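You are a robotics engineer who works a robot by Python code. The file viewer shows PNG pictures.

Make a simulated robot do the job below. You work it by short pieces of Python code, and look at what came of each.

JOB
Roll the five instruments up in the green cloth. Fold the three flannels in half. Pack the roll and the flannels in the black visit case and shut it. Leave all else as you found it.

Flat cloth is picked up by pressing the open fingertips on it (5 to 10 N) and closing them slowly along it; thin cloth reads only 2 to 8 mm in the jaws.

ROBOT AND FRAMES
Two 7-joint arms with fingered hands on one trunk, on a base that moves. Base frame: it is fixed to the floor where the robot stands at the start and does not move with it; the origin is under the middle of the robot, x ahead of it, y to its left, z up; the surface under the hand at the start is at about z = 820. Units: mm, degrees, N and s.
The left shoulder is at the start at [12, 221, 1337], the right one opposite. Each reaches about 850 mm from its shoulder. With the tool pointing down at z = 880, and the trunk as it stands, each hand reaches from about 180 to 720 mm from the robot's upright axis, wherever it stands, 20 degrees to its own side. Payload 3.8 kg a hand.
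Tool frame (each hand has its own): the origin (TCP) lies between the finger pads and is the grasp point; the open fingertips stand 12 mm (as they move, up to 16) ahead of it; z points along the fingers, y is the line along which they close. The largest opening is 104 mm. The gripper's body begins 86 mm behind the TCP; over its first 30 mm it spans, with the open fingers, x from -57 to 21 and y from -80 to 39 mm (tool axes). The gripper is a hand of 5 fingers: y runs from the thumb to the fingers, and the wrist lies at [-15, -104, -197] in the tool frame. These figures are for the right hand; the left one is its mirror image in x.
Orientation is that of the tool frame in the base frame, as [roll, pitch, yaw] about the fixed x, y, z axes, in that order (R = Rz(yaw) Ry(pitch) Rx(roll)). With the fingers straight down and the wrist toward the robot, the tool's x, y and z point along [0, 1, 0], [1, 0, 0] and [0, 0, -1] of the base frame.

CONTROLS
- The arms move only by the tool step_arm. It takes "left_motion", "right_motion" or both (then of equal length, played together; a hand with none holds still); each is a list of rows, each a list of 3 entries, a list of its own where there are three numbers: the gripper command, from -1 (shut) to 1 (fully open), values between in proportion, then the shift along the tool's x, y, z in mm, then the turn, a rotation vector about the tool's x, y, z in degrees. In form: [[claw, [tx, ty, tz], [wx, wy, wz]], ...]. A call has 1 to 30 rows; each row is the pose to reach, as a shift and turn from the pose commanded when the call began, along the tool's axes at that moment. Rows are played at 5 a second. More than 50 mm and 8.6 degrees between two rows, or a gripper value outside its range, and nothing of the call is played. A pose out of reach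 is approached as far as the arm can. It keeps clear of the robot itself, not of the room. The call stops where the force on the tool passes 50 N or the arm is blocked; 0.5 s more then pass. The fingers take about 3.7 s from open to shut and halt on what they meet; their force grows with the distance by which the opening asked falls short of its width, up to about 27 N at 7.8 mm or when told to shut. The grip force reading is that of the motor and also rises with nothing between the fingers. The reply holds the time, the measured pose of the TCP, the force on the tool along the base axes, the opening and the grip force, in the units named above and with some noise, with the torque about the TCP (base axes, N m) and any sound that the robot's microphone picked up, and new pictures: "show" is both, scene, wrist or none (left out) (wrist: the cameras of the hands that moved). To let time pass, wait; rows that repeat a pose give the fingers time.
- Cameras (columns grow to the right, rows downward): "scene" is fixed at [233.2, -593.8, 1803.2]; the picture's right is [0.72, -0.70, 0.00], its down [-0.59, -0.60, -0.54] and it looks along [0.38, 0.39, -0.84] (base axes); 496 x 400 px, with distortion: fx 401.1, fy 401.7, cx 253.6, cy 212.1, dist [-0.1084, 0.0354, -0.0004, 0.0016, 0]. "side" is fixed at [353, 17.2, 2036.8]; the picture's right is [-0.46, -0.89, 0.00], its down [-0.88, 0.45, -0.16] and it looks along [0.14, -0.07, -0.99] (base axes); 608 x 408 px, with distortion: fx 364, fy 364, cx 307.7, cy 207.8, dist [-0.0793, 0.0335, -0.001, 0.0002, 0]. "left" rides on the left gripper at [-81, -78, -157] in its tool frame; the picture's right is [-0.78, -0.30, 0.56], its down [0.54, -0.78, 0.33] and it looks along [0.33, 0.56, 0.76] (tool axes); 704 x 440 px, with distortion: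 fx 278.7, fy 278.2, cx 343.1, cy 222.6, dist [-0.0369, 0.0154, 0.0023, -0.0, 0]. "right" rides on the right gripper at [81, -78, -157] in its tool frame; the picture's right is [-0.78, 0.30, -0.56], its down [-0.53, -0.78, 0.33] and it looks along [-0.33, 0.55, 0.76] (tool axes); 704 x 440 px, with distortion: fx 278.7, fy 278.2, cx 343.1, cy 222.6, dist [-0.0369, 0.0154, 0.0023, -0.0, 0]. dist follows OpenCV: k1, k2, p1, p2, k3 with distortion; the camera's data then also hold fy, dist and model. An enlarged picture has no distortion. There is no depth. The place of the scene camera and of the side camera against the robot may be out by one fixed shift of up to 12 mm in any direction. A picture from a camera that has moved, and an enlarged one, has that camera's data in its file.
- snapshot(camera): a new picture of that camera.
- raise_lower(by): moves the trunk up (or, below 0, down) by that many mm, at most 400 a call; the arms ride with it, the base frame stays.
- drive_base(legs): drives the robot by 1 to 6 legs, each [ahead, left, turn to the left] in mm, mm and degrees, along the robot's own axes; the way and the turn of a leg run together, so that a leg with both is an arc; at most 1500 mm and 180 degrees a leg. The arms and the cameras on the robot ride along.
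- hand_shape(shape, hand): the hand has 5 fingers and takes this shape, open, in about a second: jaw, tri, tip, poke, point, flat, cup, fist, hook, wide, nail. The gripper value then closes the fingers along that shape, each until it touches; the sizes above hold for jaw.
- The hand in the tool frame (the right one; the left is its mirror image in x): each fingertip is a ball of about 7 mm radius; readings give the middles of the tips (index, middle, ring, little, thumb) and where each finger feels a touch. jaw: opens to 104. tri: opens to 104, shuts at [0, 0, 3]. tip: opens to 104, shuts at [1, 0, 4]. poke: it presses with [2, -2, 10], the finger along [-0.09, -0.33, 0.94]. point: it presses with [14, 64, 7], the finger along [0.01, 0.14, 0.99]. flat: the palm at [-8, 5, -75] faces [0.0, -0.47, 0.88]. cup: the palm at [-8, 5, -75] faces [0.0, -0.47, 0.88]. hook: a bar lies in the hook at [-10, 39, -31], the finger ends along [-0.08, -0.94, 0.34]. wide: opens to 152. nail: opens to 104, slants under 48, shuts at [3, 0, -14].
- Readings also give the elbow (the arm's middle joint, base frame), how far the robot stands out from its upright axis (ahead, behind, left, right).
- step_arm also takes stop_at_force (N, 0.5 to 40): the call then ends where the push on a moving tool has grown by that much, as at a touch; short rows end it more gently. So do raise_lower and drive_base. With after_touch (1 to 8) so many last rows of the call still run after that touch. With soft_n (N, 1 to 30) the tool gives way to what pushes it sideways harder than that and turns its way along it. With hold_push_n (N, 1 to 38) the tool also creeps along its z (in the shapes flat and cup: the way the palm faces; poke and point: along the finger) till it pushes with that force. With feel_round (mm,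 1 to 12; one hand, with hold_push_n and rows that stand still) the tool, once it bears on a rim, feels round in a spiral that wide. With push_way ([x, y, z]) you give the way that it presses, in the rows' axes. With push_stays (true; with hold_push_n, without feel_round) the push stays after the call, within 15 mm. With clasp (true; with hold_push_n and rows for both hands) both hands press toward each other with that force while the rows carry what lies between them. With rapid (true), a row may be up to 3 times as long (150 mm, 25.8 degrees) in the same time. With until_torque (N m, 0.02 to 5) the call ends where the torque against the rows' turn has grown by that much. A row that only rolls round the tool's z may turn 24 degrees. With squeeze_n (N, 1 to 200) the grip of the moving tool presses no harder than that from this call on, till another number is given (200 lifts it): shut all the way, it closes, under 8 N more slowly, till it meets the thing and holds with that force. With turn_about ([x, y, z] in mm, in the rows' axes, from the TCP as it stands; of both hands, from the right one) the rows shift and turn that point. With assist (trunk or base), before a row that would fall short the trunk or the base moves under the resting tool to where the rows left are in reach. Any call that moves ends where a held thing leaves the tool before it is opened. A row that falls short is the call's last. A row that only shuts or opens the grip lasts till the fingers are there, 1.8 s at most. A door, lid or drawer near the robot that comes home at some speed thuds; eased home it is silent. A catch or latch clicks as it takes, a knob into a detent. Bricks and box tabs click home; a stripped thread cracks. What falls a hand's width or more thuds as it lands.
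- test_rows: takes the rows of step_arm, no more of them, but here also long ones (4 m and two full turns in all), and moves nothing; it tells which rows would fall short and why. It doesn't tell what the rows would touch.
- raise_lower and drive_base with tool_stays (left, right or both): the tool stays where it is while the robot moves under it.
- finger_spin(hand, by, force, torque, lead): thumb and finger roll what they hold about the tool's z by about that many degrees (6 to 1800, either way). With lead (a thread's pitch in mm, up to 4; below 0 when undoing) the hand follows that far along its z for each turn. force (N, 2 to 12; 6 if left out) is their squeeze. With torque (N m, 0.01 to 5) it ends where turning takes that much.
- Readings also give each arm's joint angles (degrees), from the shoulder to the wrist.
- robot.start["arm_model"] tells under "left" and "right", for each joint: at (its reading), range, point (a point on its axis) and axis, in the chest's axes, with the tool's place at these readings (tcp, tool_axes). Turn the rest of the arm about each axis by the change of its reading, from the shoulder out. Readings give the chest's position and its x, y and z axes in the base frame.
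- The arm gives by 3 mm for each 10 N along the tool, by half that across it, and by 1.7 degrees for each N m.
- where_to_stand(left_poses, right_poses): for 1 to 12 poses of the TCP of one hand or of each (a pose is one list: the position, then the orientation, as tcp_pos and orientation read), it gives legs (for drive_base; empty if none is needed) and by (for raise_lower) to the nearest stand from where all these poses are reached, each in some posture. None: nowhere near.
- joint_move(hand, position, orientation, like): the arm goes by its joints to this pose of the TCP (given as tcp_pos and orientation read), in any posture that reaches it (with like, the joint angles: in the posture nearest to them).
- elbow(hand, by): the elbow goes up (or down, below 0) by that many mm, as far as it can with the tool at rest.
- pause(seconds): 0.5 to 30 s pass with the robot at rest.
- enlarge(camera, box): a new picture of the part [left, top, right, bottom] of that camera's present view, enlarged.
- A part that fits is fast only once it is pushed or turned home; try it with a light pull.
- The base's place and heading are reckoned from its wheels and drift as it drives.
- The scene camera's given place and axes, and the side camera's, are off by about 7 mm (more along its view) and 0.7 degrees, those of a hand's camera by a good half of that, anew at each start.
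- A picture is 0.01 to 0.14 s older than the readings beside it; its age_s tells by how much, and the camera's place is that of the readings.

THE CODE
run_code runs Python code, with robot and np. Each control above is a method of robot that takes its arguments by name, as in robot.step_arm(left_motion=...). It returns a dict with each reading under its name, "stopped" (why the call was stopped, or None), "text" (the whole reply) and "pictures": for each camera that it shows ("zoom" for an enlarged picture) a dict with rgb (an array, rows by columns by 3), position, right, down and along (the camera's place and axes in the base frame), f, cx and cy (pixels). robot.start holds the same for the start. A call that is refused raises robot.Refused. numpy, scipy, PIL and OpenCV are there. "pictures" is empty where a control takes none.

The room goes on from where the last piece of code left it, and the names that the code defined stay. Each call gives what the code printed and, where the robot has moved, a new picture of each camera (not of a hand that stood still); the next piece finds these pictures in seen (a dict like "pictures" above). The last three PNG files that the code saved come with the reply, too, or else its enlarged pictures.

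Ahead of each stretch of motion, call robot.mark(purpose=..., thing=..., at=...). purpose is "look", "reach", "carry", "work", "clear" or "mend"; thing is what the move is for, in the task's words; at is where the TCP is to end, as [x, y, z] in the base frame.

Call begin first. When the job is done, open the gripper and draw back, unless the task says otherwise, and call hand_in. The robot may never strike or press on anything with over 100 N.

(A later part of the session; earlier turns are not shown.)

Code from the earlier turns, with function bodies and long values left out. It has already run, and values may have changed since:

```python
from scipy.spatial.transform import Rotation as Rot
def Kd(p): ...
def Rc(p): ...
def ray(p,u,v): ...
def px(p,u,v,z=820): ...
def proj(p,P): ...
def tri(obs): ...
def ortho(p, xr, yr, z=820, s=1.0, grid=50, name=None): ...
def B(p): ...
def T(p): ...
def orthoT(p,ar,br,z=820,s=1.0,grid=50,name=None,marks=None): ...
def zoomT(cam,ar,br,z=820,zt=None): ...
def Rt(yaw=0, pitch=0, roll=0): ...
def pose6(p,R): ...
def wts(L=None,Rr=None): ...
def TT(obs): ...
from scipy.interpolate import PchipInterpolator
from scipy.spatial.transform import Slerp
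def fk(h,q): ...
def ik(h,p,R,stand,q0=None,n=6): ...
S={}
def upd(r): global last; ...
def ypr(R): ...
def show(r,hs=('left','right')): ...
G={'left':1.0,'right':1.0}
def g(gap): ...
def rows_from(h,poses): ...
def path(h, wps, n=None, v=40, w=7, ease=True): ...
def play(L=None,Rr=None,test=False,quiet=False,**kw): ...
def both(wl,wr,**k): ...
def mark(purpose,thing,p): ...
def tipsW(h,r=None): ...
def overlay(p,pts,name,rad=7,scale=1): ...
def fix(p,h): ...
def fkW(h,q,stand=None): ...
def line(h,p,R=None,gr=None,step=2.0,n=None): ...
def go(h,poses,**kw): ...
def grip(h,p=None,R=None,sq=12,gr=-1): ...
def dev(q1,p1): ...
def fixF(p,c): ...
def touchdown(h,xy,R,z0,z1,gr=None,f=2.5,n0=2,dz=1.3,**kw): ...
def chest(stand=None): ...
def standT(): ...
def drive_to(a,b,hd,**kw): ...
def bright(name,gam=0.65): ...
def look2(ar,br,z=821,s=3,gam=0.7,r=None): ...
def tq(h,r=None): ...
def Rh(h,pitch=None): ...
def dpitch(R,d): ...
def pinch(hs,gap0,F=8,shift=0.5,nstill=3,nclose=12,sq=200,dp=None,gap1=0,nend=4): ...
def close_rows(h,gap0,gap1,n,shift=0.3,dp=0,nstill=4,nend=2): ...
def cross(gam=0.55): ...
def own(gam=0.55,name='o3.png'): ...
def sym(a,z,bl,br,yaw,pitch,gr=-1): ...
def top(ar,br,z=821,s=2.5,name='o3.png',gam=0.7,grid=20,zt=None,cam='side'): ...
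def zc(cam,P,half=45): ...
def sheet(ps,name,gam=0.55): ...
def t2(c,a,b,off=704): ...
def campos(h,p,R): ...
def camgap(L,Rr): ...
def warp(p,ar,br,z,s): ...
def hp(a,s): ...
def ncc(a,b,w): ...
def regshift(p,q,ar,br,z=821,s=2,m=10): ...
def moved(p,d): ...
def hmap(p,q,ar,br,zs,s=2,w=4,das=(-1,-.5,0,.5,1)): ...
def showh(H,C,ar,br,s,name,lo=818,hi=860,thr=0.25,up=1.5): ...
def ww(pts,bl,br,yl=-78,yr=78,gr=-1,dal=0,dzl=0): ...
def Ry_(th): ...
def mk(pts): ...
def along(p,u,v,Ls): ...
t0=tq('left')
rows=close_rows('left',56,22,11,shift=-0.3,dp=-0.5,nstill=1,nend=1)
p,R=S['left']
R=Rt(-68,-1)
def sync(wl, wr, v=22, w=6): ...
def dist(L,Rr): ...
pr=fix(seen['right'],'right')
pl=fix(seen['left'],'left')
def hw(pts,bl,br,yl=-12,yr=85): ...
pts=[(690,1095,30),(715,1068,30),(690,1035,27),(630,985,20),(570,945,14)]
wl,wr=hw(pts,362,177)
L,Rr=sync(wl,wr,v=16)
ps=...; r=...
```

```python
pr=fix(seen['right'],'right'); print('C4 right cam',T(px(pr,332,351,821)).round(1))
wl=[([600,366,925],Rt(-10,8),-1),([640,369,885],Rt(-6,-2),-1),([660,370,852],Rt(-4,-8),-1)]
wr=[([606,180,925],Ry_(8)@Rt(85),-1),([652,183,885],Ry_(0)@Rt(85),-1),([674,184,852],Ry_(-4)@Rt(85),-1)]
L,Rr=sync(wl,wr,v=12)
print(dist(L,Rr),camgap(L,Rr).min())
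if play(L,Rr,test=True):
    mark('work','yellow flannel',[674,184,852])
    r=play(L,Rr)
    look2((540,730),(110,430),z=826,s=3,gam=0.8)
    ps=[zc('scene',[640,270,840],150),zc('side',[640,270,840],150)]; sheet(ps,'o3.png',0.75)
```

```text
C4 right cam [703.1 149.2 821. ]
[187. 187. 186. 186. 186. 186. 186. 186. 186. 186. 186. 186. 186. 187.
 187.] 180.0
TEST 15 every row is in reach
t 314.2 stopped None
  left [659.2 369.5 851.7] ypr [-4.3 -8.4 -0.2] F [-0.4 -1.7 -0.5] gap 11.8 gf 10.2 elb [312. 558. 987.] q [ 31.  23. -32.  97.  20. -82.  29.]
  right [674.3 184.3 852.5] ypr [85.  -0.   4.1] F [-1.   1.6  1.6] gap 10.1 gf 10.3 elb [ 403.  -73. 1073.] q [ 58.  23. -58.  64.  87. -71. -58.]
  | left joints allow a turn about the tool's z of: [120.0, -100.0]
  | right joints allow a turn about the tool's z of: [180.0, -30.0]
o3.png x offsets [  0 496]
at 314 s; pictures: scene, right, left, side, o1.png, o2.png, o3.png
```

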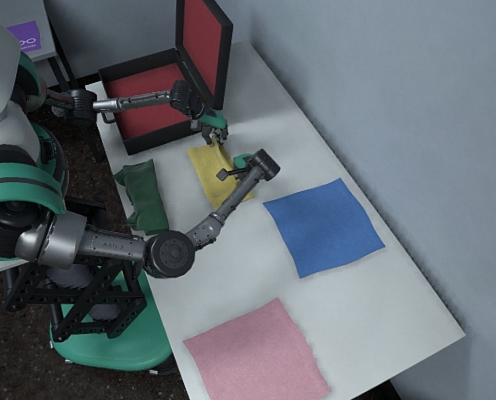

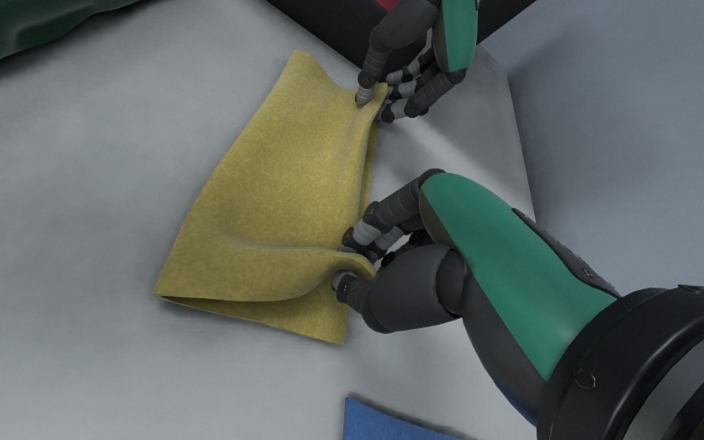

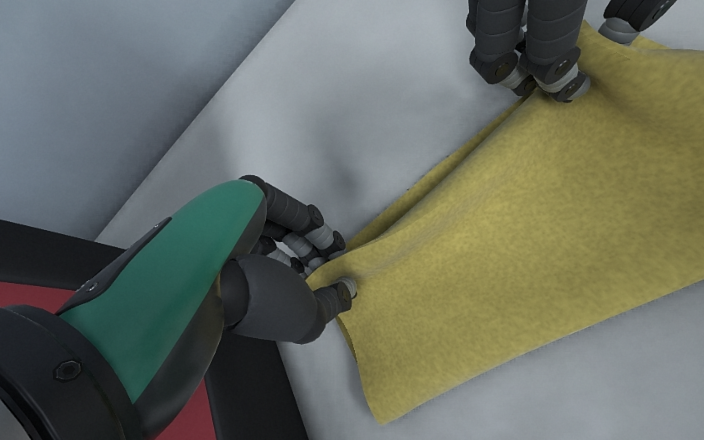

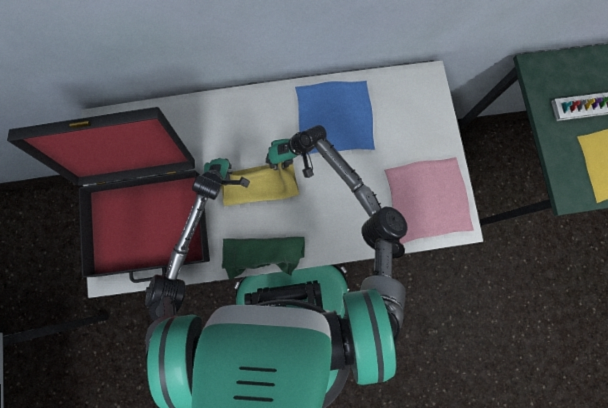

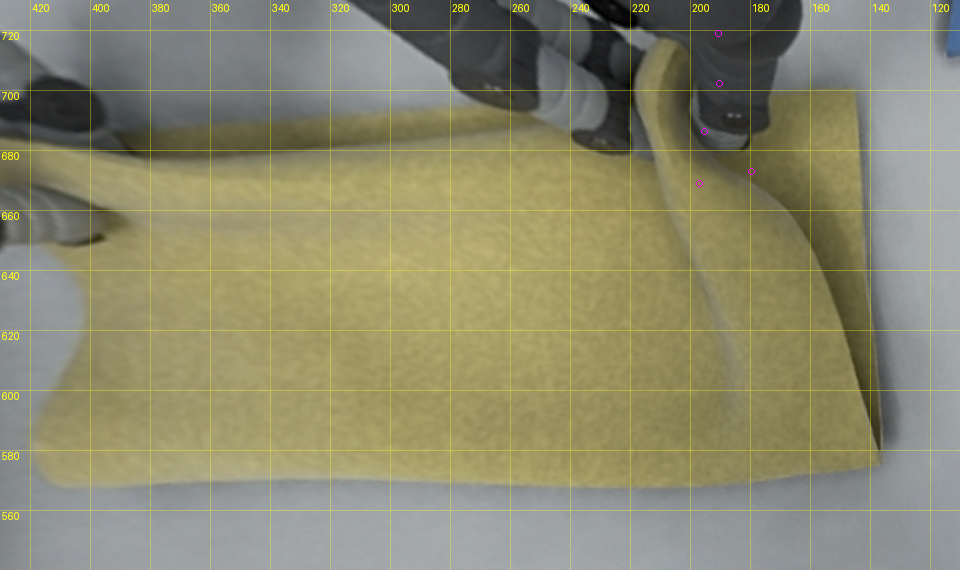

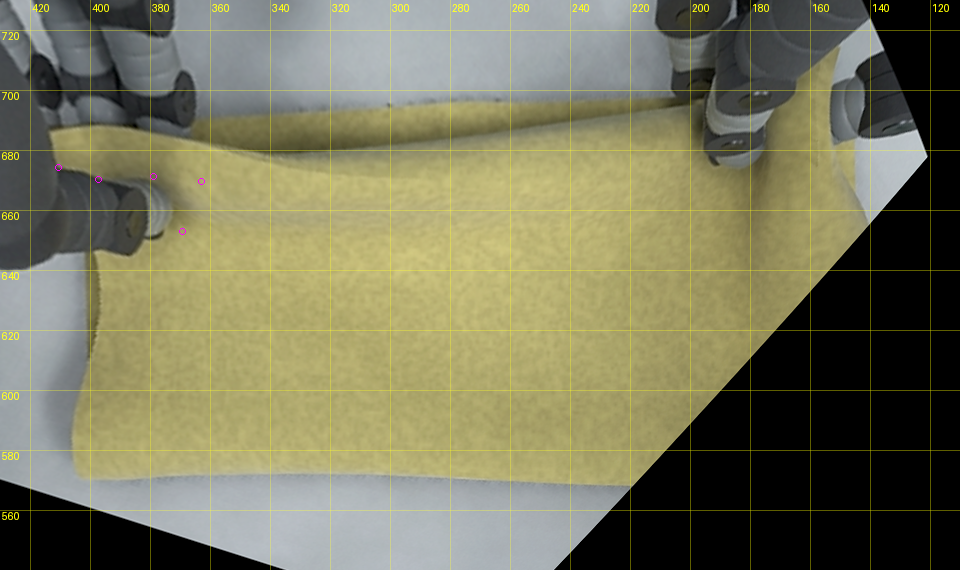

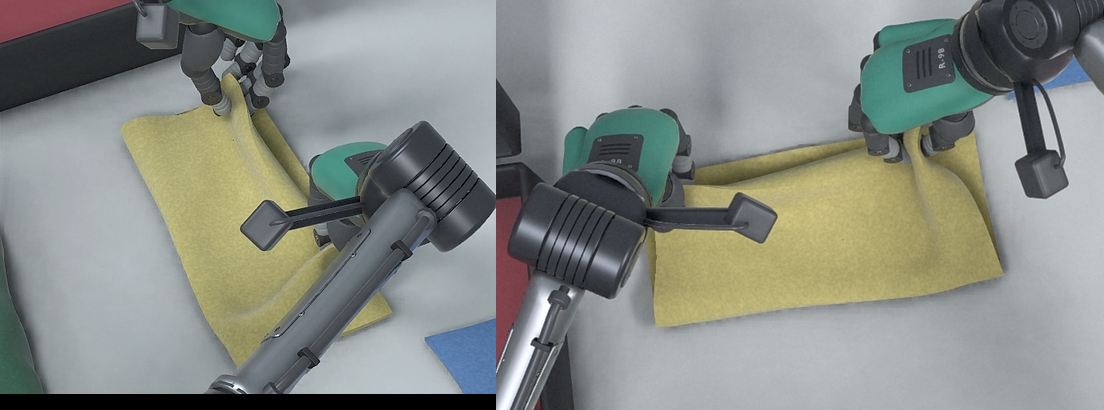

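```python
RL=Rt(-4,-8); RR=Ry_(-4)@Rt(85)
pl_=np.array([664,369,841.]); pr_=np.array([678,184,841.])
L=line('left',pl_,RL,-1,n=3); Rr=line('right',pr_,RR,-1,n=3)
mark('work','yellow flannel',pr_)
r=play(L,Rr)
L=[];Rr=[]
for k,q in enumerate((16,22,29,36,43,50,57,64)):
    s=max(0,(q-16))*0.5
    L.append((pl_+[s,0,0.6*k],RL,g(q))); Rr.append((pr_+[0,-s,0.6*k],RR,g(q)))
for dz,ds in ((4,2),(12,4),(26,6),(42,6),(52,6)):
    L.append((L[7][0]+[ds,0,dz],Rt(-4,-8+dz/8),g(64))); Rr.append((Rr[7][0]+[0,-ds,dz],RR,g(64)))
mark('clear','yellow flannel',Rr[-1][0])
r=play(L,Rr)
look2((540,730),(110,430),z=828,s=3,gam=0.8)
ps=[zc('scene',[640,270,840],150),zc('side',[640,270,840],150)]; sheet(ps,'o3.png',0.75)
```

```text
t 315.1 stopped None
  left [664.  368.9 840.8] ypr [-3.7 -8.2  0.3] F [-0.1 -1.7 -0.5] gap 11.8 gf 10.3 elb [313. 554. 986.] q [ 31.  22. -33.  95.  19. -81.  29.]
  right [678.2 183.5 841.1] ypr [85.  -0.6  3.8] F [-1.2  1.8  2.1] gap 10.1 gf 9.9 elb [ 404.  -67. 1071.] q [ 58.  22. -58.  61.  87. -70. -60.]
  | left joints allow a turn about the tool's z of: [110.0, -120.0]
  | right joints allow a turn about the tool's z of: [180.0, -30.0]
t 318.1 stopped None
  left [693.8 369.4 897. ] ypr [-4.1 -1.2 -0.1] F [-0.3 -0.1 -0.4] gap 61.5 gf 0.0 elb [329. 560. 998.] q [ 35.  23. -32.  98.  19. -80.  29.]
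  right [678.2 153.4 897.5] ypr [85.  -0.4  4.2] F [-1.   0.4  1.4] gap 62.9 gf 0.0 elb [ 403.  -97. 1091.] q [ 62.  28. -56.  68.  90. -76. -56.]
  | left joints allow a turn about the tool's z of: [120.0, -130.0]
  | right joints allow a turn about the tool's z of: [200.0, -40.0]
o3.png x offsets [  0 496]
at 318 s; pictures: scene, right, left, side, o1.png, o2.png, o3.png
```

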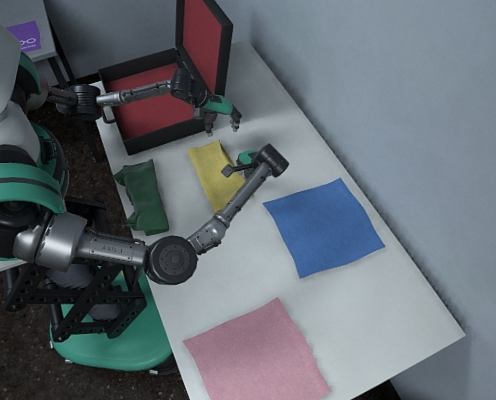

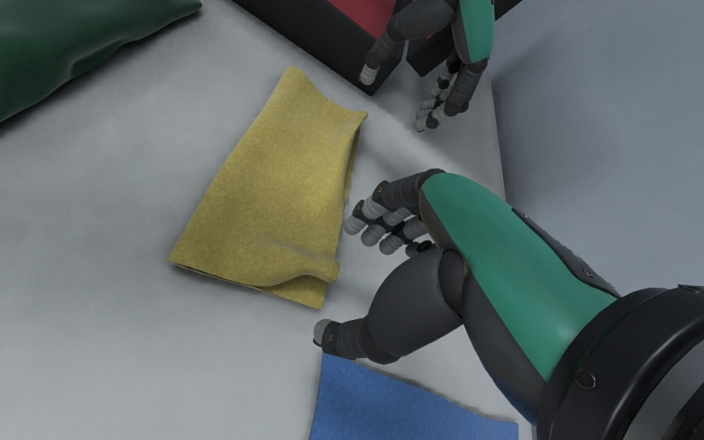

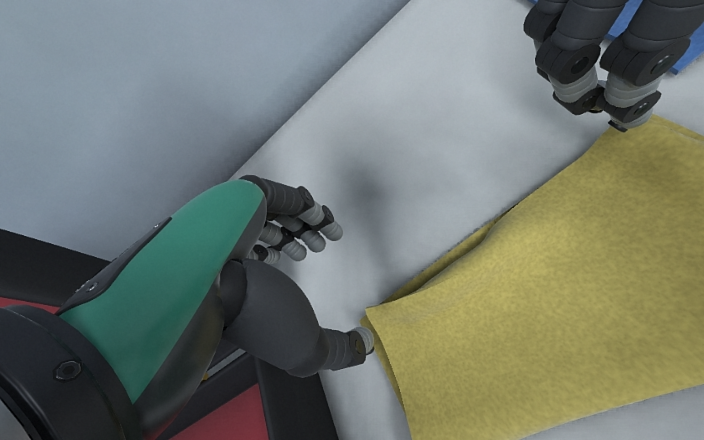

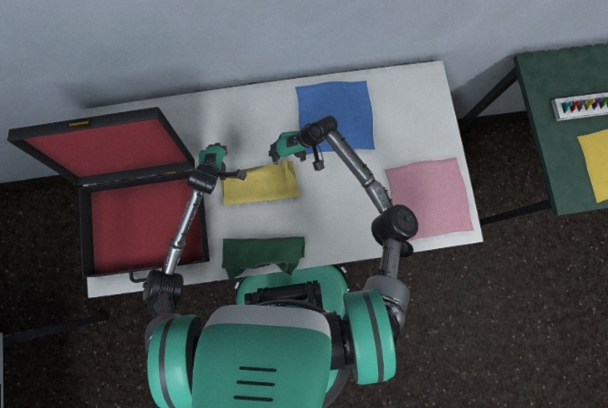

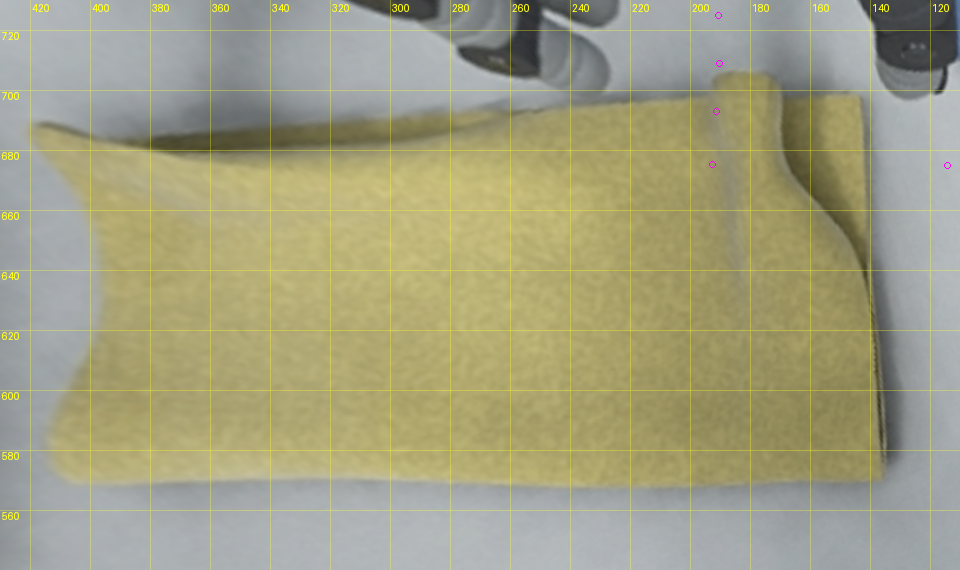

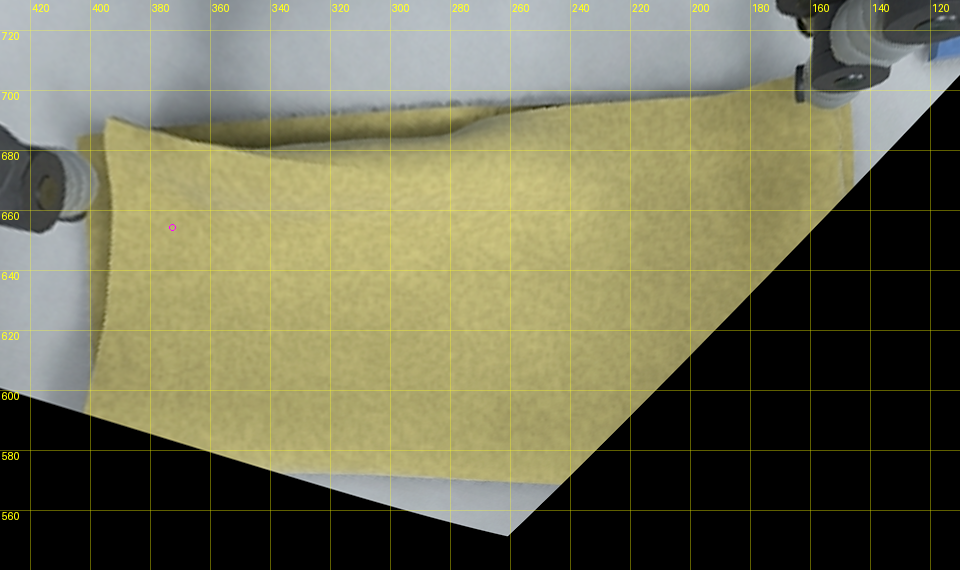

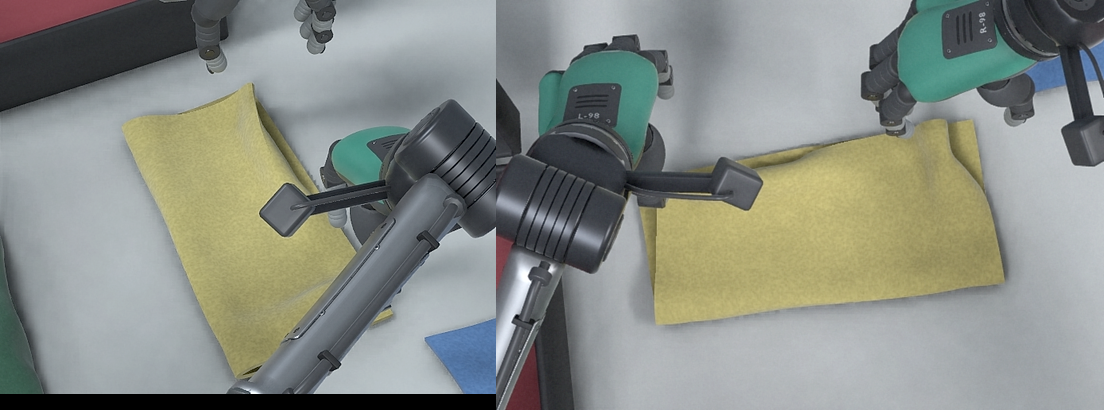

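```python
a=zc('right',[680,165,835],45); b=zc('left',[680,170,835],55); sheet([a,b],'o1.png',0.8)
c=zc('right',[670,380,835],55); d=zc('left',[670,380,835],50); sheet([c,d],'o2.png',0.8)
e=zc('scene',[680,165,835],60); f=zc('side',[680,165,835],60); sheet([e,f],'o3.png',0.8)
```

```text
o1.png x offsets [  0 704]
o2.png x offsets [  0 704]
o3.png x offsets [  0 496]
at 318 s; pictures: o1.png, o2.png, o3.png
```

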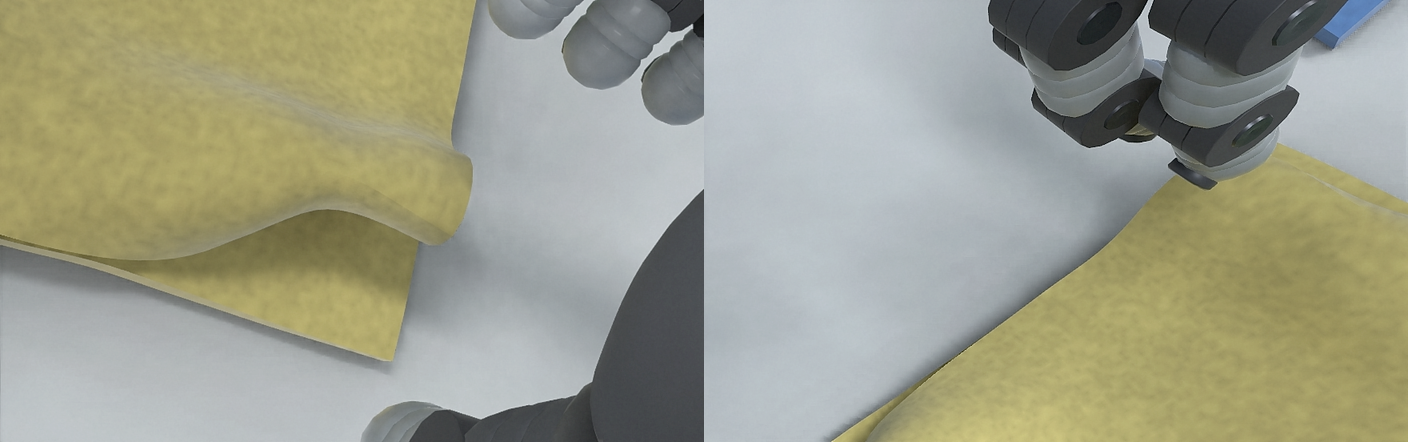

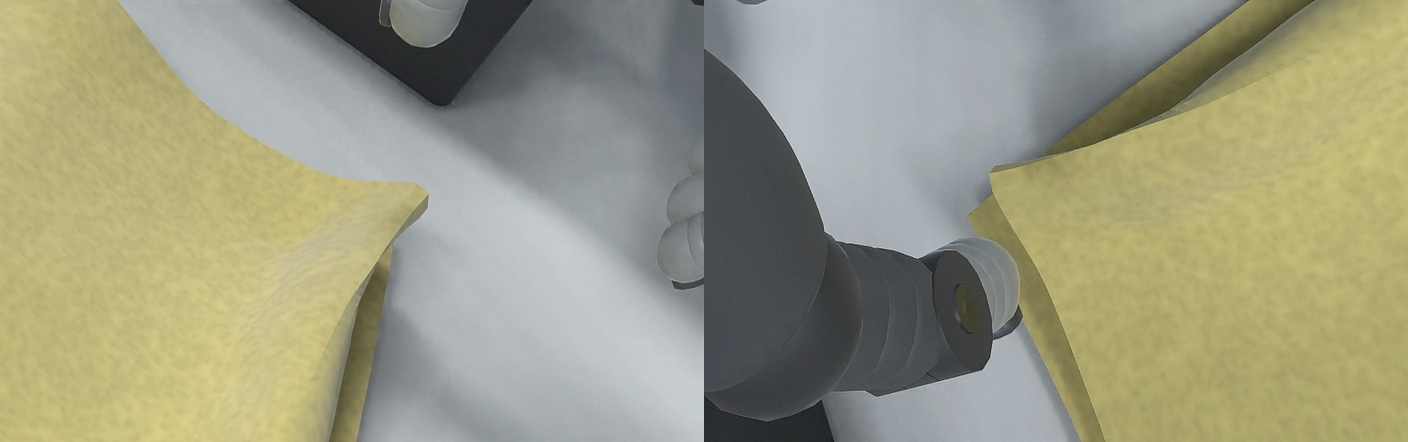

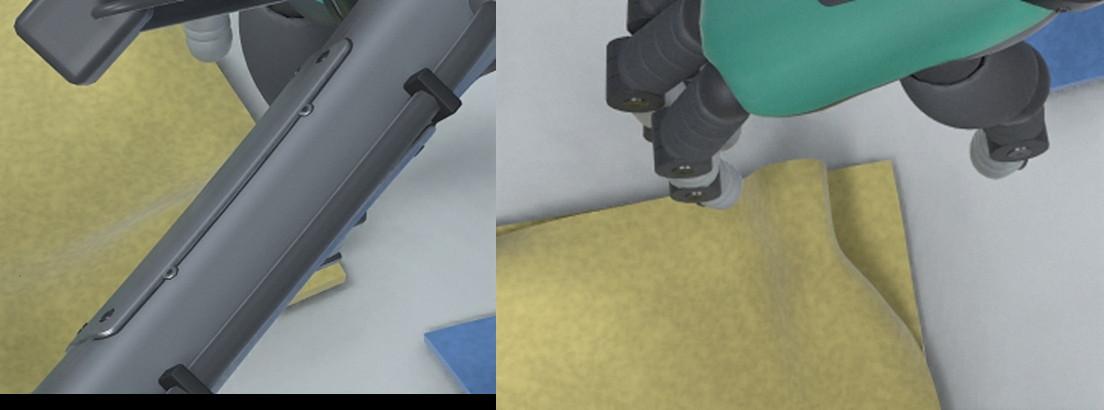

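```python
print('low right corner',T(px(a,392,358,825)).round(), T(px(f,891-496,161,825)).round())
print('C1 tip',TT([(a,437,245),(f,328,163)]),'arch top',TT([(a,471,165),(f,310,159)]),'side peak',TT([(a,325,210),(f,338,240)]))
print('C2 tip',TT([(c,425,190),(d,992-704,172)]),'low left',T(px(d,968-704,216,825)).round())
```

```text
low right corner [700. 145. 825.] [695. 137. 825.]
C1 tip (array([686., 156., 865.]), [3.8, 2.2]) arch top (array([678., 161., 891.]), [4.9, 3.1]) side peak (array([665., 157., 857.]), [5.4, 3.3])
C2 tip (array([680., 381., 856.]), [5.6, 6.5]) low left [685. 406. 825.]
at 318 s; pictures: none, as the robot has not moved
```

```python
RL=Rt(-4,1); RR=Rt(85,0)
def tcp_from_thumb(th,R,gap): return np.array(th,float)+R[:,1]*(gap+14)/2
lw=[(tcp_from_thumb([655,372,868],RL,40),RL,g(40)),(tcp_from_thumb([660,376,848],RL,40),RL,g(40)),(tcp_from_thumb([672,386,842],RL,40),RL,g(40)),(tcp_from_thumb([680,392,837],RL,40),RL,g(40))]
rw=[(tcp_from_thumb([685,178,874],RR,28),RR,g(28)),(tcp_from_thumb([686,176,860],RR,28),RR,g(28)),(tcp_from_thumb([687,164,846],RR,40),RR,g(40)),(tcp_from_thumb([688,153,837],RR,50),RR,g(50))]
L,Rr=sync(lw,rw,v=6)
print(len(L),camgap(L,Rr).min())
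mark('work','corners of the yellow flannel',rw[-1][0])
r=play(L+[L[-1]],Rr+[Rr[-1]])
own(0.8)
```

```text
20 167.0
t 322.8 stopped None
  left [706.6 390.3 838.3] ypr [-4.2  0.9 -0.3] F [-0.3 -0.   0.1] gap 40.7 gf 0.1 elb [311. 564. 988.] q [ 31.  24. -32.  92.  17. -68.  28.]
  right [691.  184.6 837.4] ypr [85.  -0.   0.1] F [-0.9  0.4  3.5] gap 51.0 gf 0.0 elb [ 403.  -65. 1069.] q [ 58.  22. -58.  60.  86. -67. -62.]
  | left joints allow a turn about the tool's z of: [110.0, -120.0]
  | right joints allow a turn about the tool's z of: [180.0, -30.0]
at 323 s; pictures: scene, right, left, side, o3.png
```

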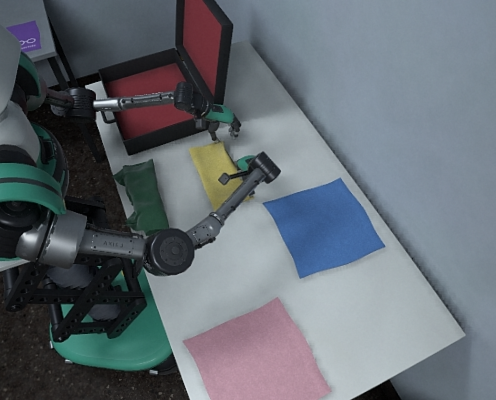

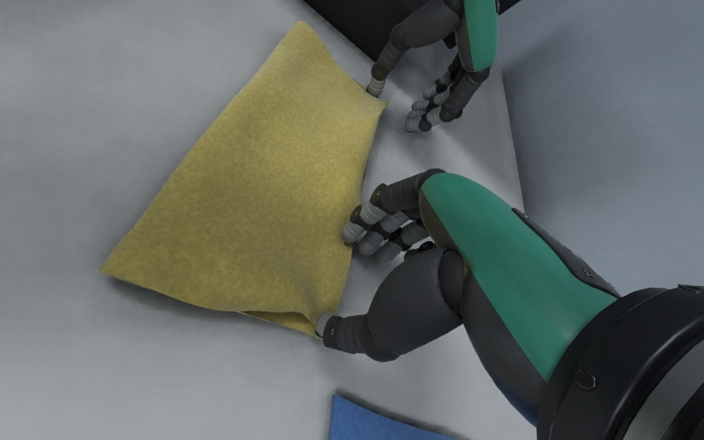

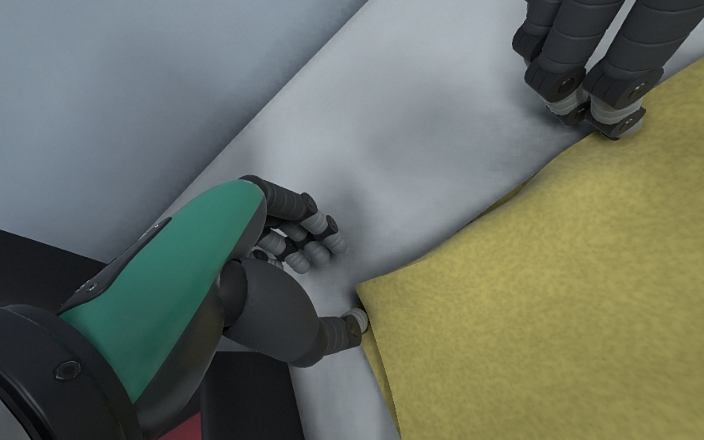

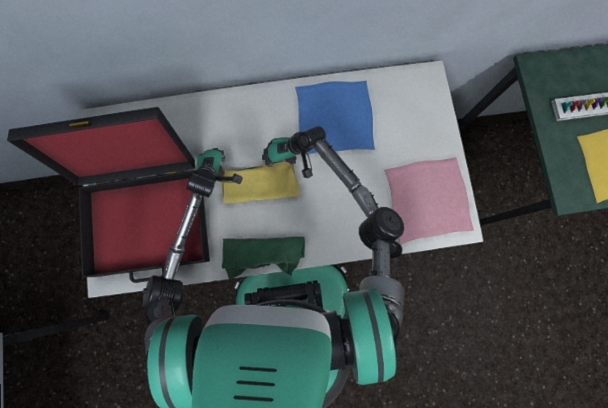

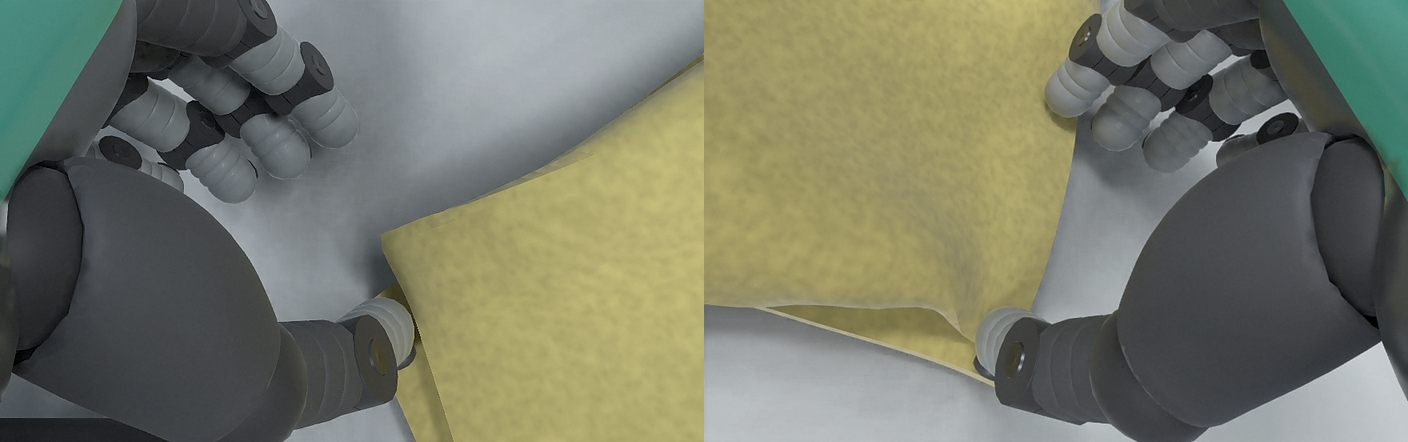

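```python
wl=[(S['left'][0]+[0,2,18],Rt(-4,1),g(42)),([722,345,890],Rt(-18,2),g(50))]
wr=[(S['right'][0]+[0,0,18],Rt(85),g(51)),([712,138,890],Rt(12,2),g(50))]
L,Rr=sync(wl,wr,v=16,w=7)
print(len(L),camgap(L,Rr).min())
if play(L,Rr,test=True):
    mark('clear','yellow flannel',[712,138,890])
    r=play(L,Rr)
    mark('reach','blue flannel',[712,-118,890])
    drive_to(138,-19,0)
    top((520,740),(110,440),z=828,s=2.5,name='o3.png',gam=0.8)
    look2((660,800),(-190,150),z=824,s=3,gam=0.8)
```

```text
15 94.0
TEST 15 every row is in reach
t 326.2 stopped None
  left [722.1 344.7 889.1] ypr [-17.8   1.9   0.2] F [-0.2  0.2  0. ] gap 48.9 gf 0.0 elb [ 343.  552. 1006.] q [ 38.  22. -34.  90.  26. -70.  15.]
  right [711.9 138.2 889.4] ypr [12.   2.2  0. ] F [-0.4  0.2  0.2] gap 50.5 gf 0.1 elb [ 367. -124. 1060.] q [ 51.  34. -57.  94.  32. -65.  40.]
  | left joints allow a turn about the tool's z of: [90.0, -120.0]
  | right joints allow a turn about the tool's z of: [120.0, -110.0]
t 328.4 stopped None
  left [722.9  92.6 888.7] ypr [-17.5   1.9   0.1] F [-0.1  0.1  0.1] gap 48.9 gf 0.1 elb [ 343.  297. 1006.] q [ 38.  22. -34.  90.  26. -70.  15.]
  right [ 713.  -114.1  889.2] ypr [12.3  2.2 -0.1] F [-0.2  0.3  0.3] gap 50.5 gf 0.1 elb [ 369. -381. 1060.] q [ 51.  34. -57.  94.  32. -65.  40.]
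stand [137.3 -21.2   0.4] chest [ 128.  -16. 1224.]
at 328 s; pictures: scene, right, left, side, o3.png, o1.png, o2.png
```

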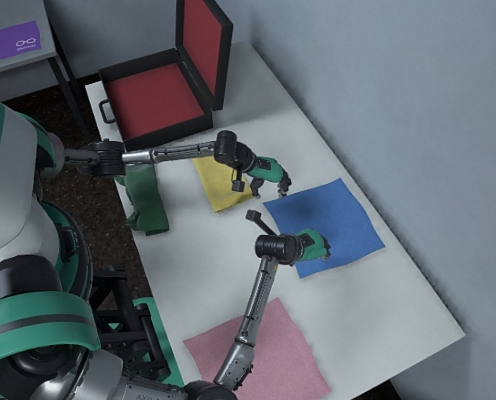

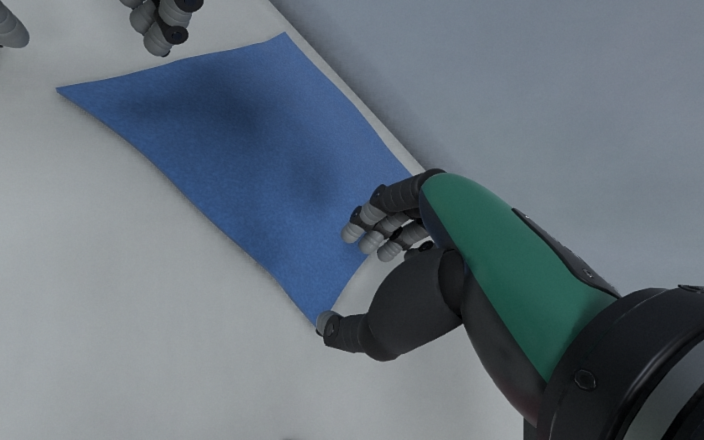

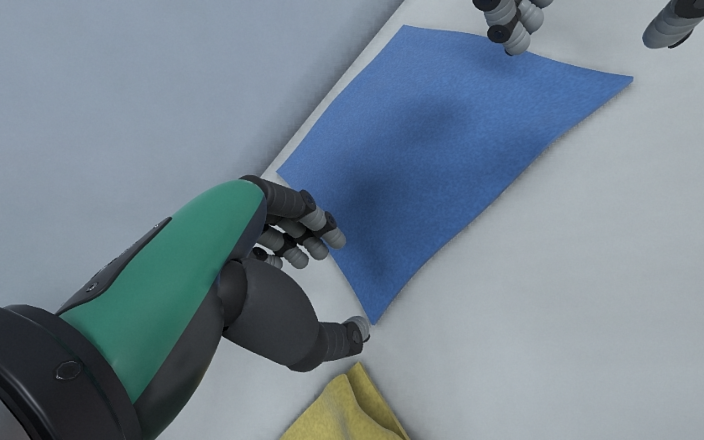

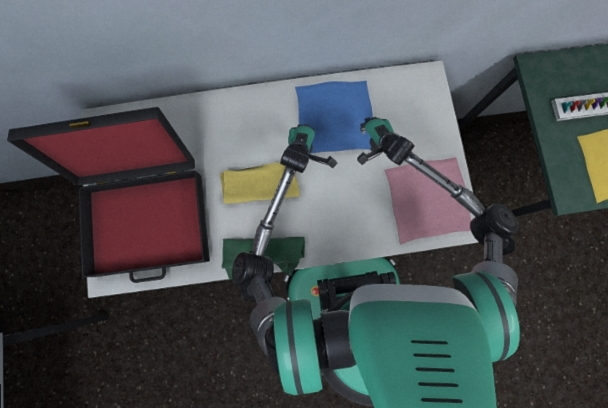

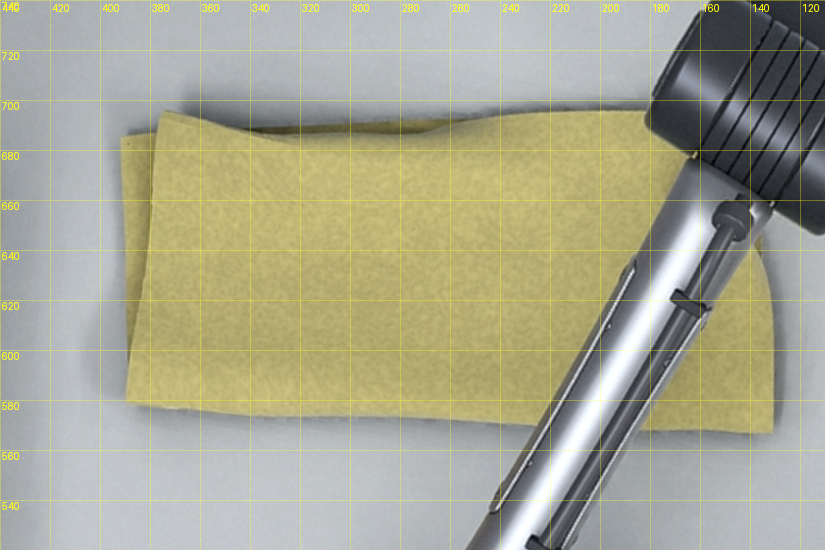

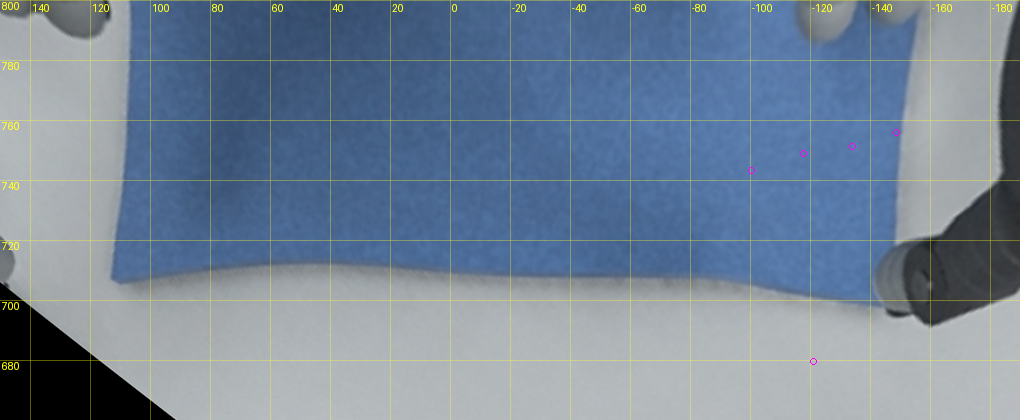

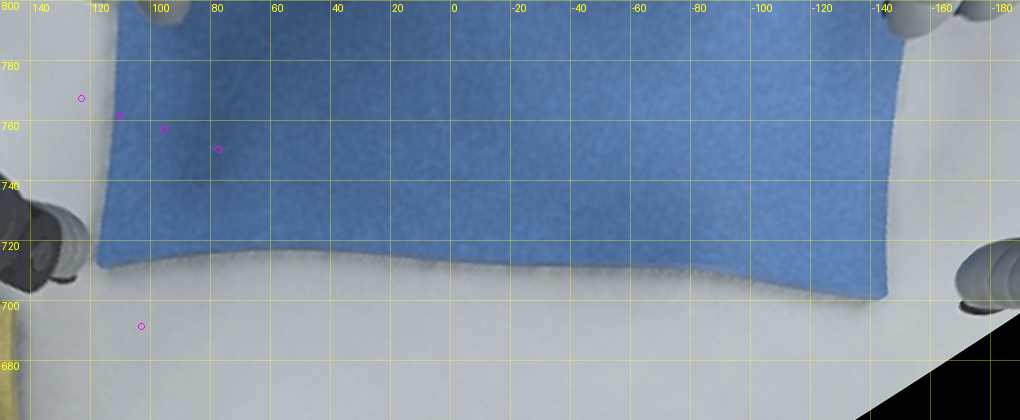

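```python
RL=Rt(-12,2.2); RR=Rt(12,2.2)
pL=np.array([736.3,86.3,833.]); pR=np.array([723.3,-117.3,833.])
t0={h:tq(h) for h in S}
L,Rr=sync([(pL+[0,0,16],RL,g(50)),(pL,RL,g(50))],[(pR+[0,0,16],RR,g(50)),(pR,RR,g(50))],v=12)
print(camgap(L,Rr).min())
mark('reach','blue flannel',pR)
r=play(L,Rr,quiet=True)
r=play([(S['left'][0],RL,g(50))]*5,[(S['right'][0],RR,g(50))]*5,hold_push_n=6.5)
for h in S: print(h,tq(h)-t0[h])
own(0.8)
```

```text
81.0
t 331.8 stopped None
  left [736.2  84.9 831.9] ypr [-12.    2.4   0. ] F [-0.2  0.6  7.4] gap 49.8 gf 0.0 elb [339. 274. 995.] q [ 37.  17. -36.  81.  19. -62.  20.]
  right [ 723.5 -118.3  832.1] ypr [11.8  2.4  0. ] F [-0.1 -0.   5.6] gap 50.5 gf 0.0 elb [ 364. -366. 1043.] q [ 48.  31. -58.  85.  28. -58.  39.]
  | left_touch: [-, -, -, -, [-2.6, -37.3, 12.3]]
  | right_touch: [-, -, -, -, [4.2, -37.3, 12.2]]
  | left joints allow a turn about the tool's z of: [80.0, -100.0]
  | right joints allow a turn about the tool's z of: [110.0, -90.0]
left [ 0.111 -0.01   0.02 ]
right [ 0.103  0.028 -0.019]
at 332 s; pictures: scene, right, left, side, o3.png
```

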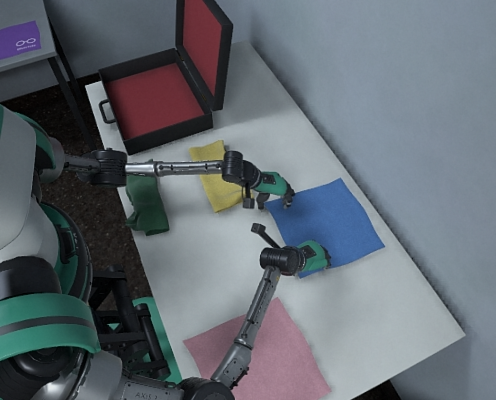

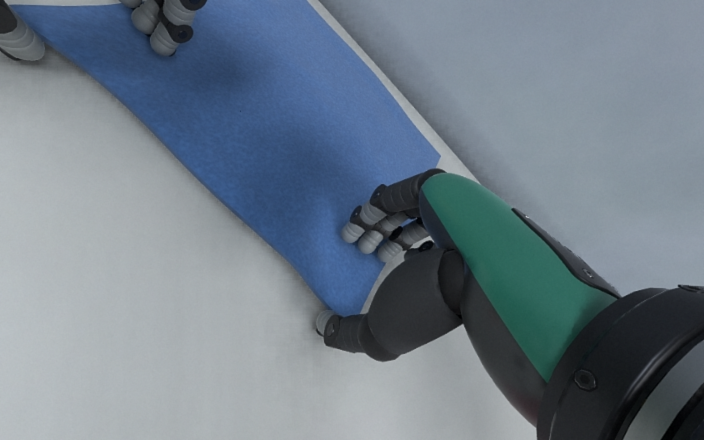

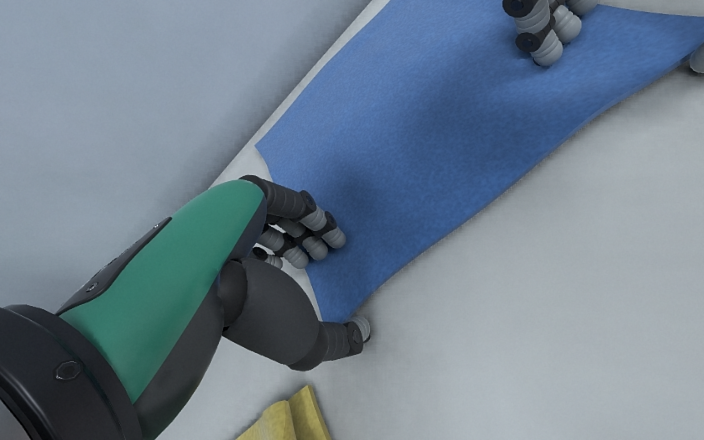

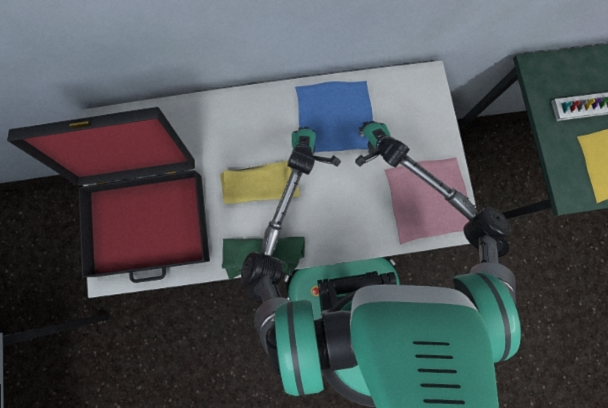

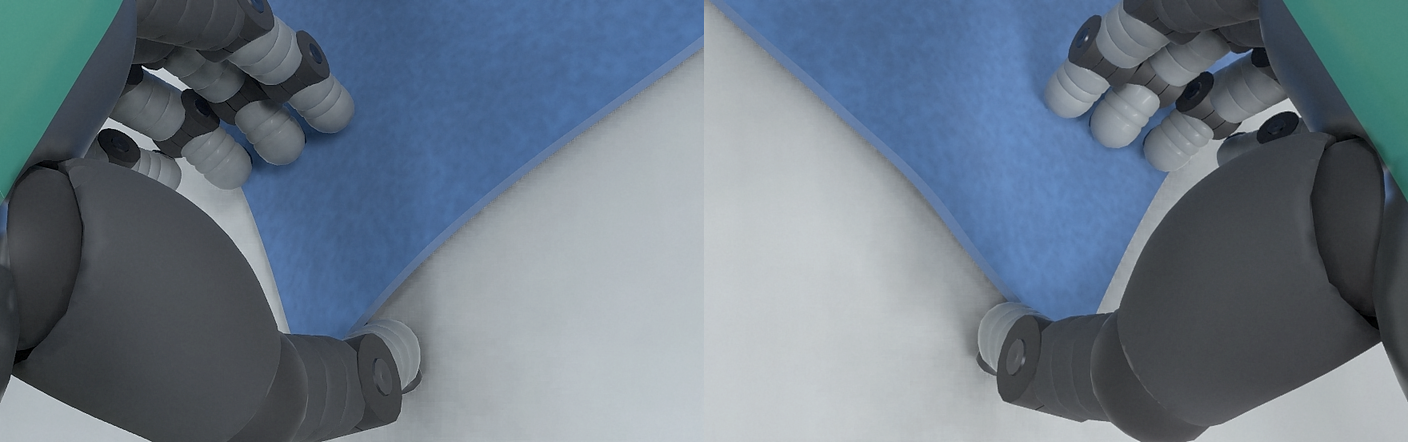

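```python
L=close_rows('left',50,22,10,shift=0.3,dp=-0.3,nstill=1,nend=1); Rr=close_rows('right',50,22,10,shift=0.3,dp=-0.3,nstill=1,nend=1)
r=play(L,Rr,hold_push_n=6.5,squeeze_n=10)
own(0.8)
```

```text
t 335.9 stopped None
  left [744.9  82.5 830.9] ypr [-12.    2.8  -0.1] F [-0.3 -0.5  6.2] gap 19.2 gf 0.9 elb [345. 270. 998.] q [ 38.  16. -36.  78.  19. -61.  20.]
  right [ 732.2 -116.1  831.7] ypr [11.8  2.4  0.1] F [1.  0.8 5.5] gap 18.9 gf 1.8 elb [ 369. -359. 1044.] q [ 49.  30. -58.  83.  29. -57.  38.]
  | left joints allow a turn about the tool's z of: [80.0, -90.0]
  | right joints allow a turn about the tool's z of: [100.0, -80.0]
at 336 s; pictures: scene, right, left, side, o3.png
```

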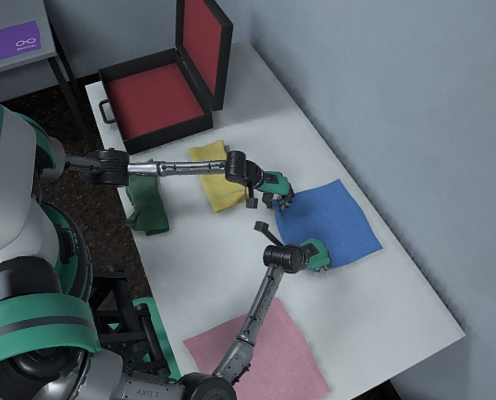

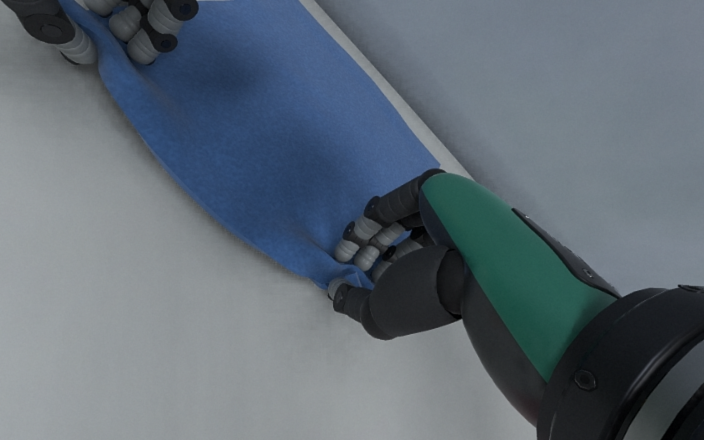

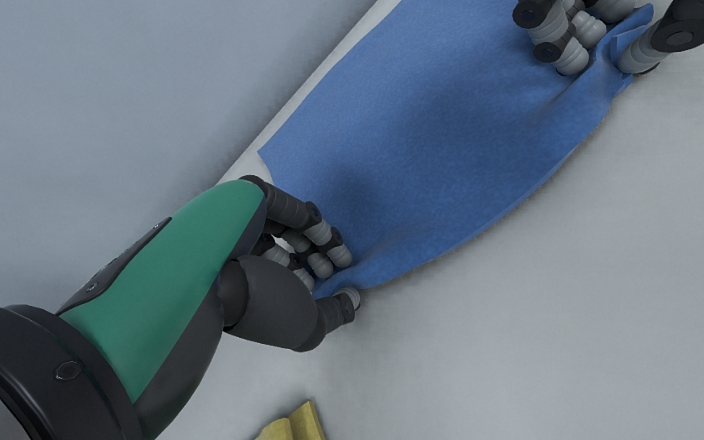

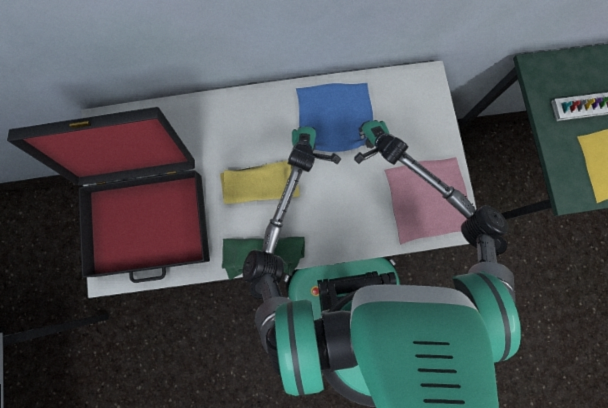

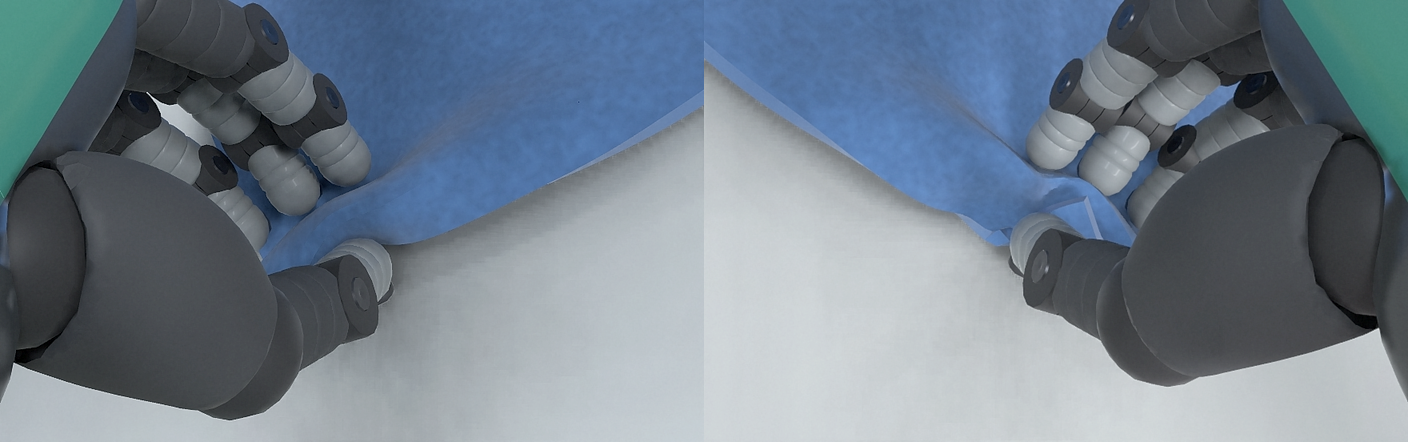

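```python
def shut(hs,Rs,sq=10,gaps=(15,10,4)):
    d={h:[(S[h][0]+[0,0,0.5+0.7*i],Rs[h],g(q)) for i,q in enumerate(gaps)]+[(S[h][0]+[0,0,2],Rs[h],-1)] for h in hs}
    r=play(d.get('left'),d.get('right'),squeeze_n=sq,quiet=True)
    for k in range(3):
        if min(last[h+'_finger_force'] for h in hs)>0.7*sq: break
        upd(robot.pause(seconds=0.5))
    for h in hs: print(h,'gap',last[h+'_finger_gap'],last[h+'_finger_force'],last[h+'_fingertips'])
shut(['left','right'],{'left':Rt(-12,2),'right':Rt(12,2)})
def pw(pts,bl,br,yaw=14): return [([a,bl,z],Rt(-yaw,th),-1) for a,z,th in pts],[([a,br,z],Rt(yaw,th),-1) for a,z,th in pts]
wl,wr=pw([(680,915,8),(610,1020,18),(575,1085,24)],86,-112)
wl=[(S['left'][0]+[-12,0,25],Rt(-12,3),-1)]+wl; wr=[(S['right'][0]+[-8,0,25],Rt(12,3),-1)]+wr
L,Rr=sync(wl,wr,v=20)
print(dist(L,Rr),camgap(L,Rr).min())
if play(L,Rr,test=True):
    mark('work','blue flannel',[575,-112,1085])
    r=play(L,Rr)
    ps=[zc('scene',[590,-15,980],190),zc('side',[590,-15,980],170)]; sheet(ps,'o2.png',0.75)
```

```text
left gap 12.7 9.8 [[-5.9, 14.5, 3.1], [11.8, 13.1, 2.5], [27.7, 8.5, -0.4], [42.7, 9.8, -12.1], [-1.0, -4.8, 0.7]]
right gap 12.0 9.6 [[6.5, 12.3, 2.9], [-11.0, 13.9, 3.4], [-26.7, 9.4, 0.4], [-43.0, 10.5, -12.3], [1.5, -5.6, 0.8]]
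[199. 199. 198. 198. 198. 198. 198. 198. 198. 198. 198. 198. 198. 198.
 198. 198. 198. 198. 198.] 76.0
TEST 19 every row is in reach
t 341.9 stopped None
  left [ 577.2   86.  1084.1] ypr [-14.1  23.1  -0.1] F [-0.3  0.6  0.2] gap 10.4 gf 10.0 elb [290. 346. 997.] q [ 27.  32. -24. 143.  18. -89.  32.]
  right [ 575.7 -111.7 1082.4] ypr [14.1 23.6 -0.3] F [0.1 0.  0.2] gap 12.3 gf 9.7 elb [ 319. -458. 1095.] q [ 47.  53. -45. 144.  26. -82.  56.]
  | left joints allow a turn about the tool's z of: [240.0, -60.0]
  | right joints allow a turn about the tool's z of: [40.0, -240.0]
o2.png x offsets [  0 496]
at 343 s; pictures: scene, right, left, side, o2.png
```

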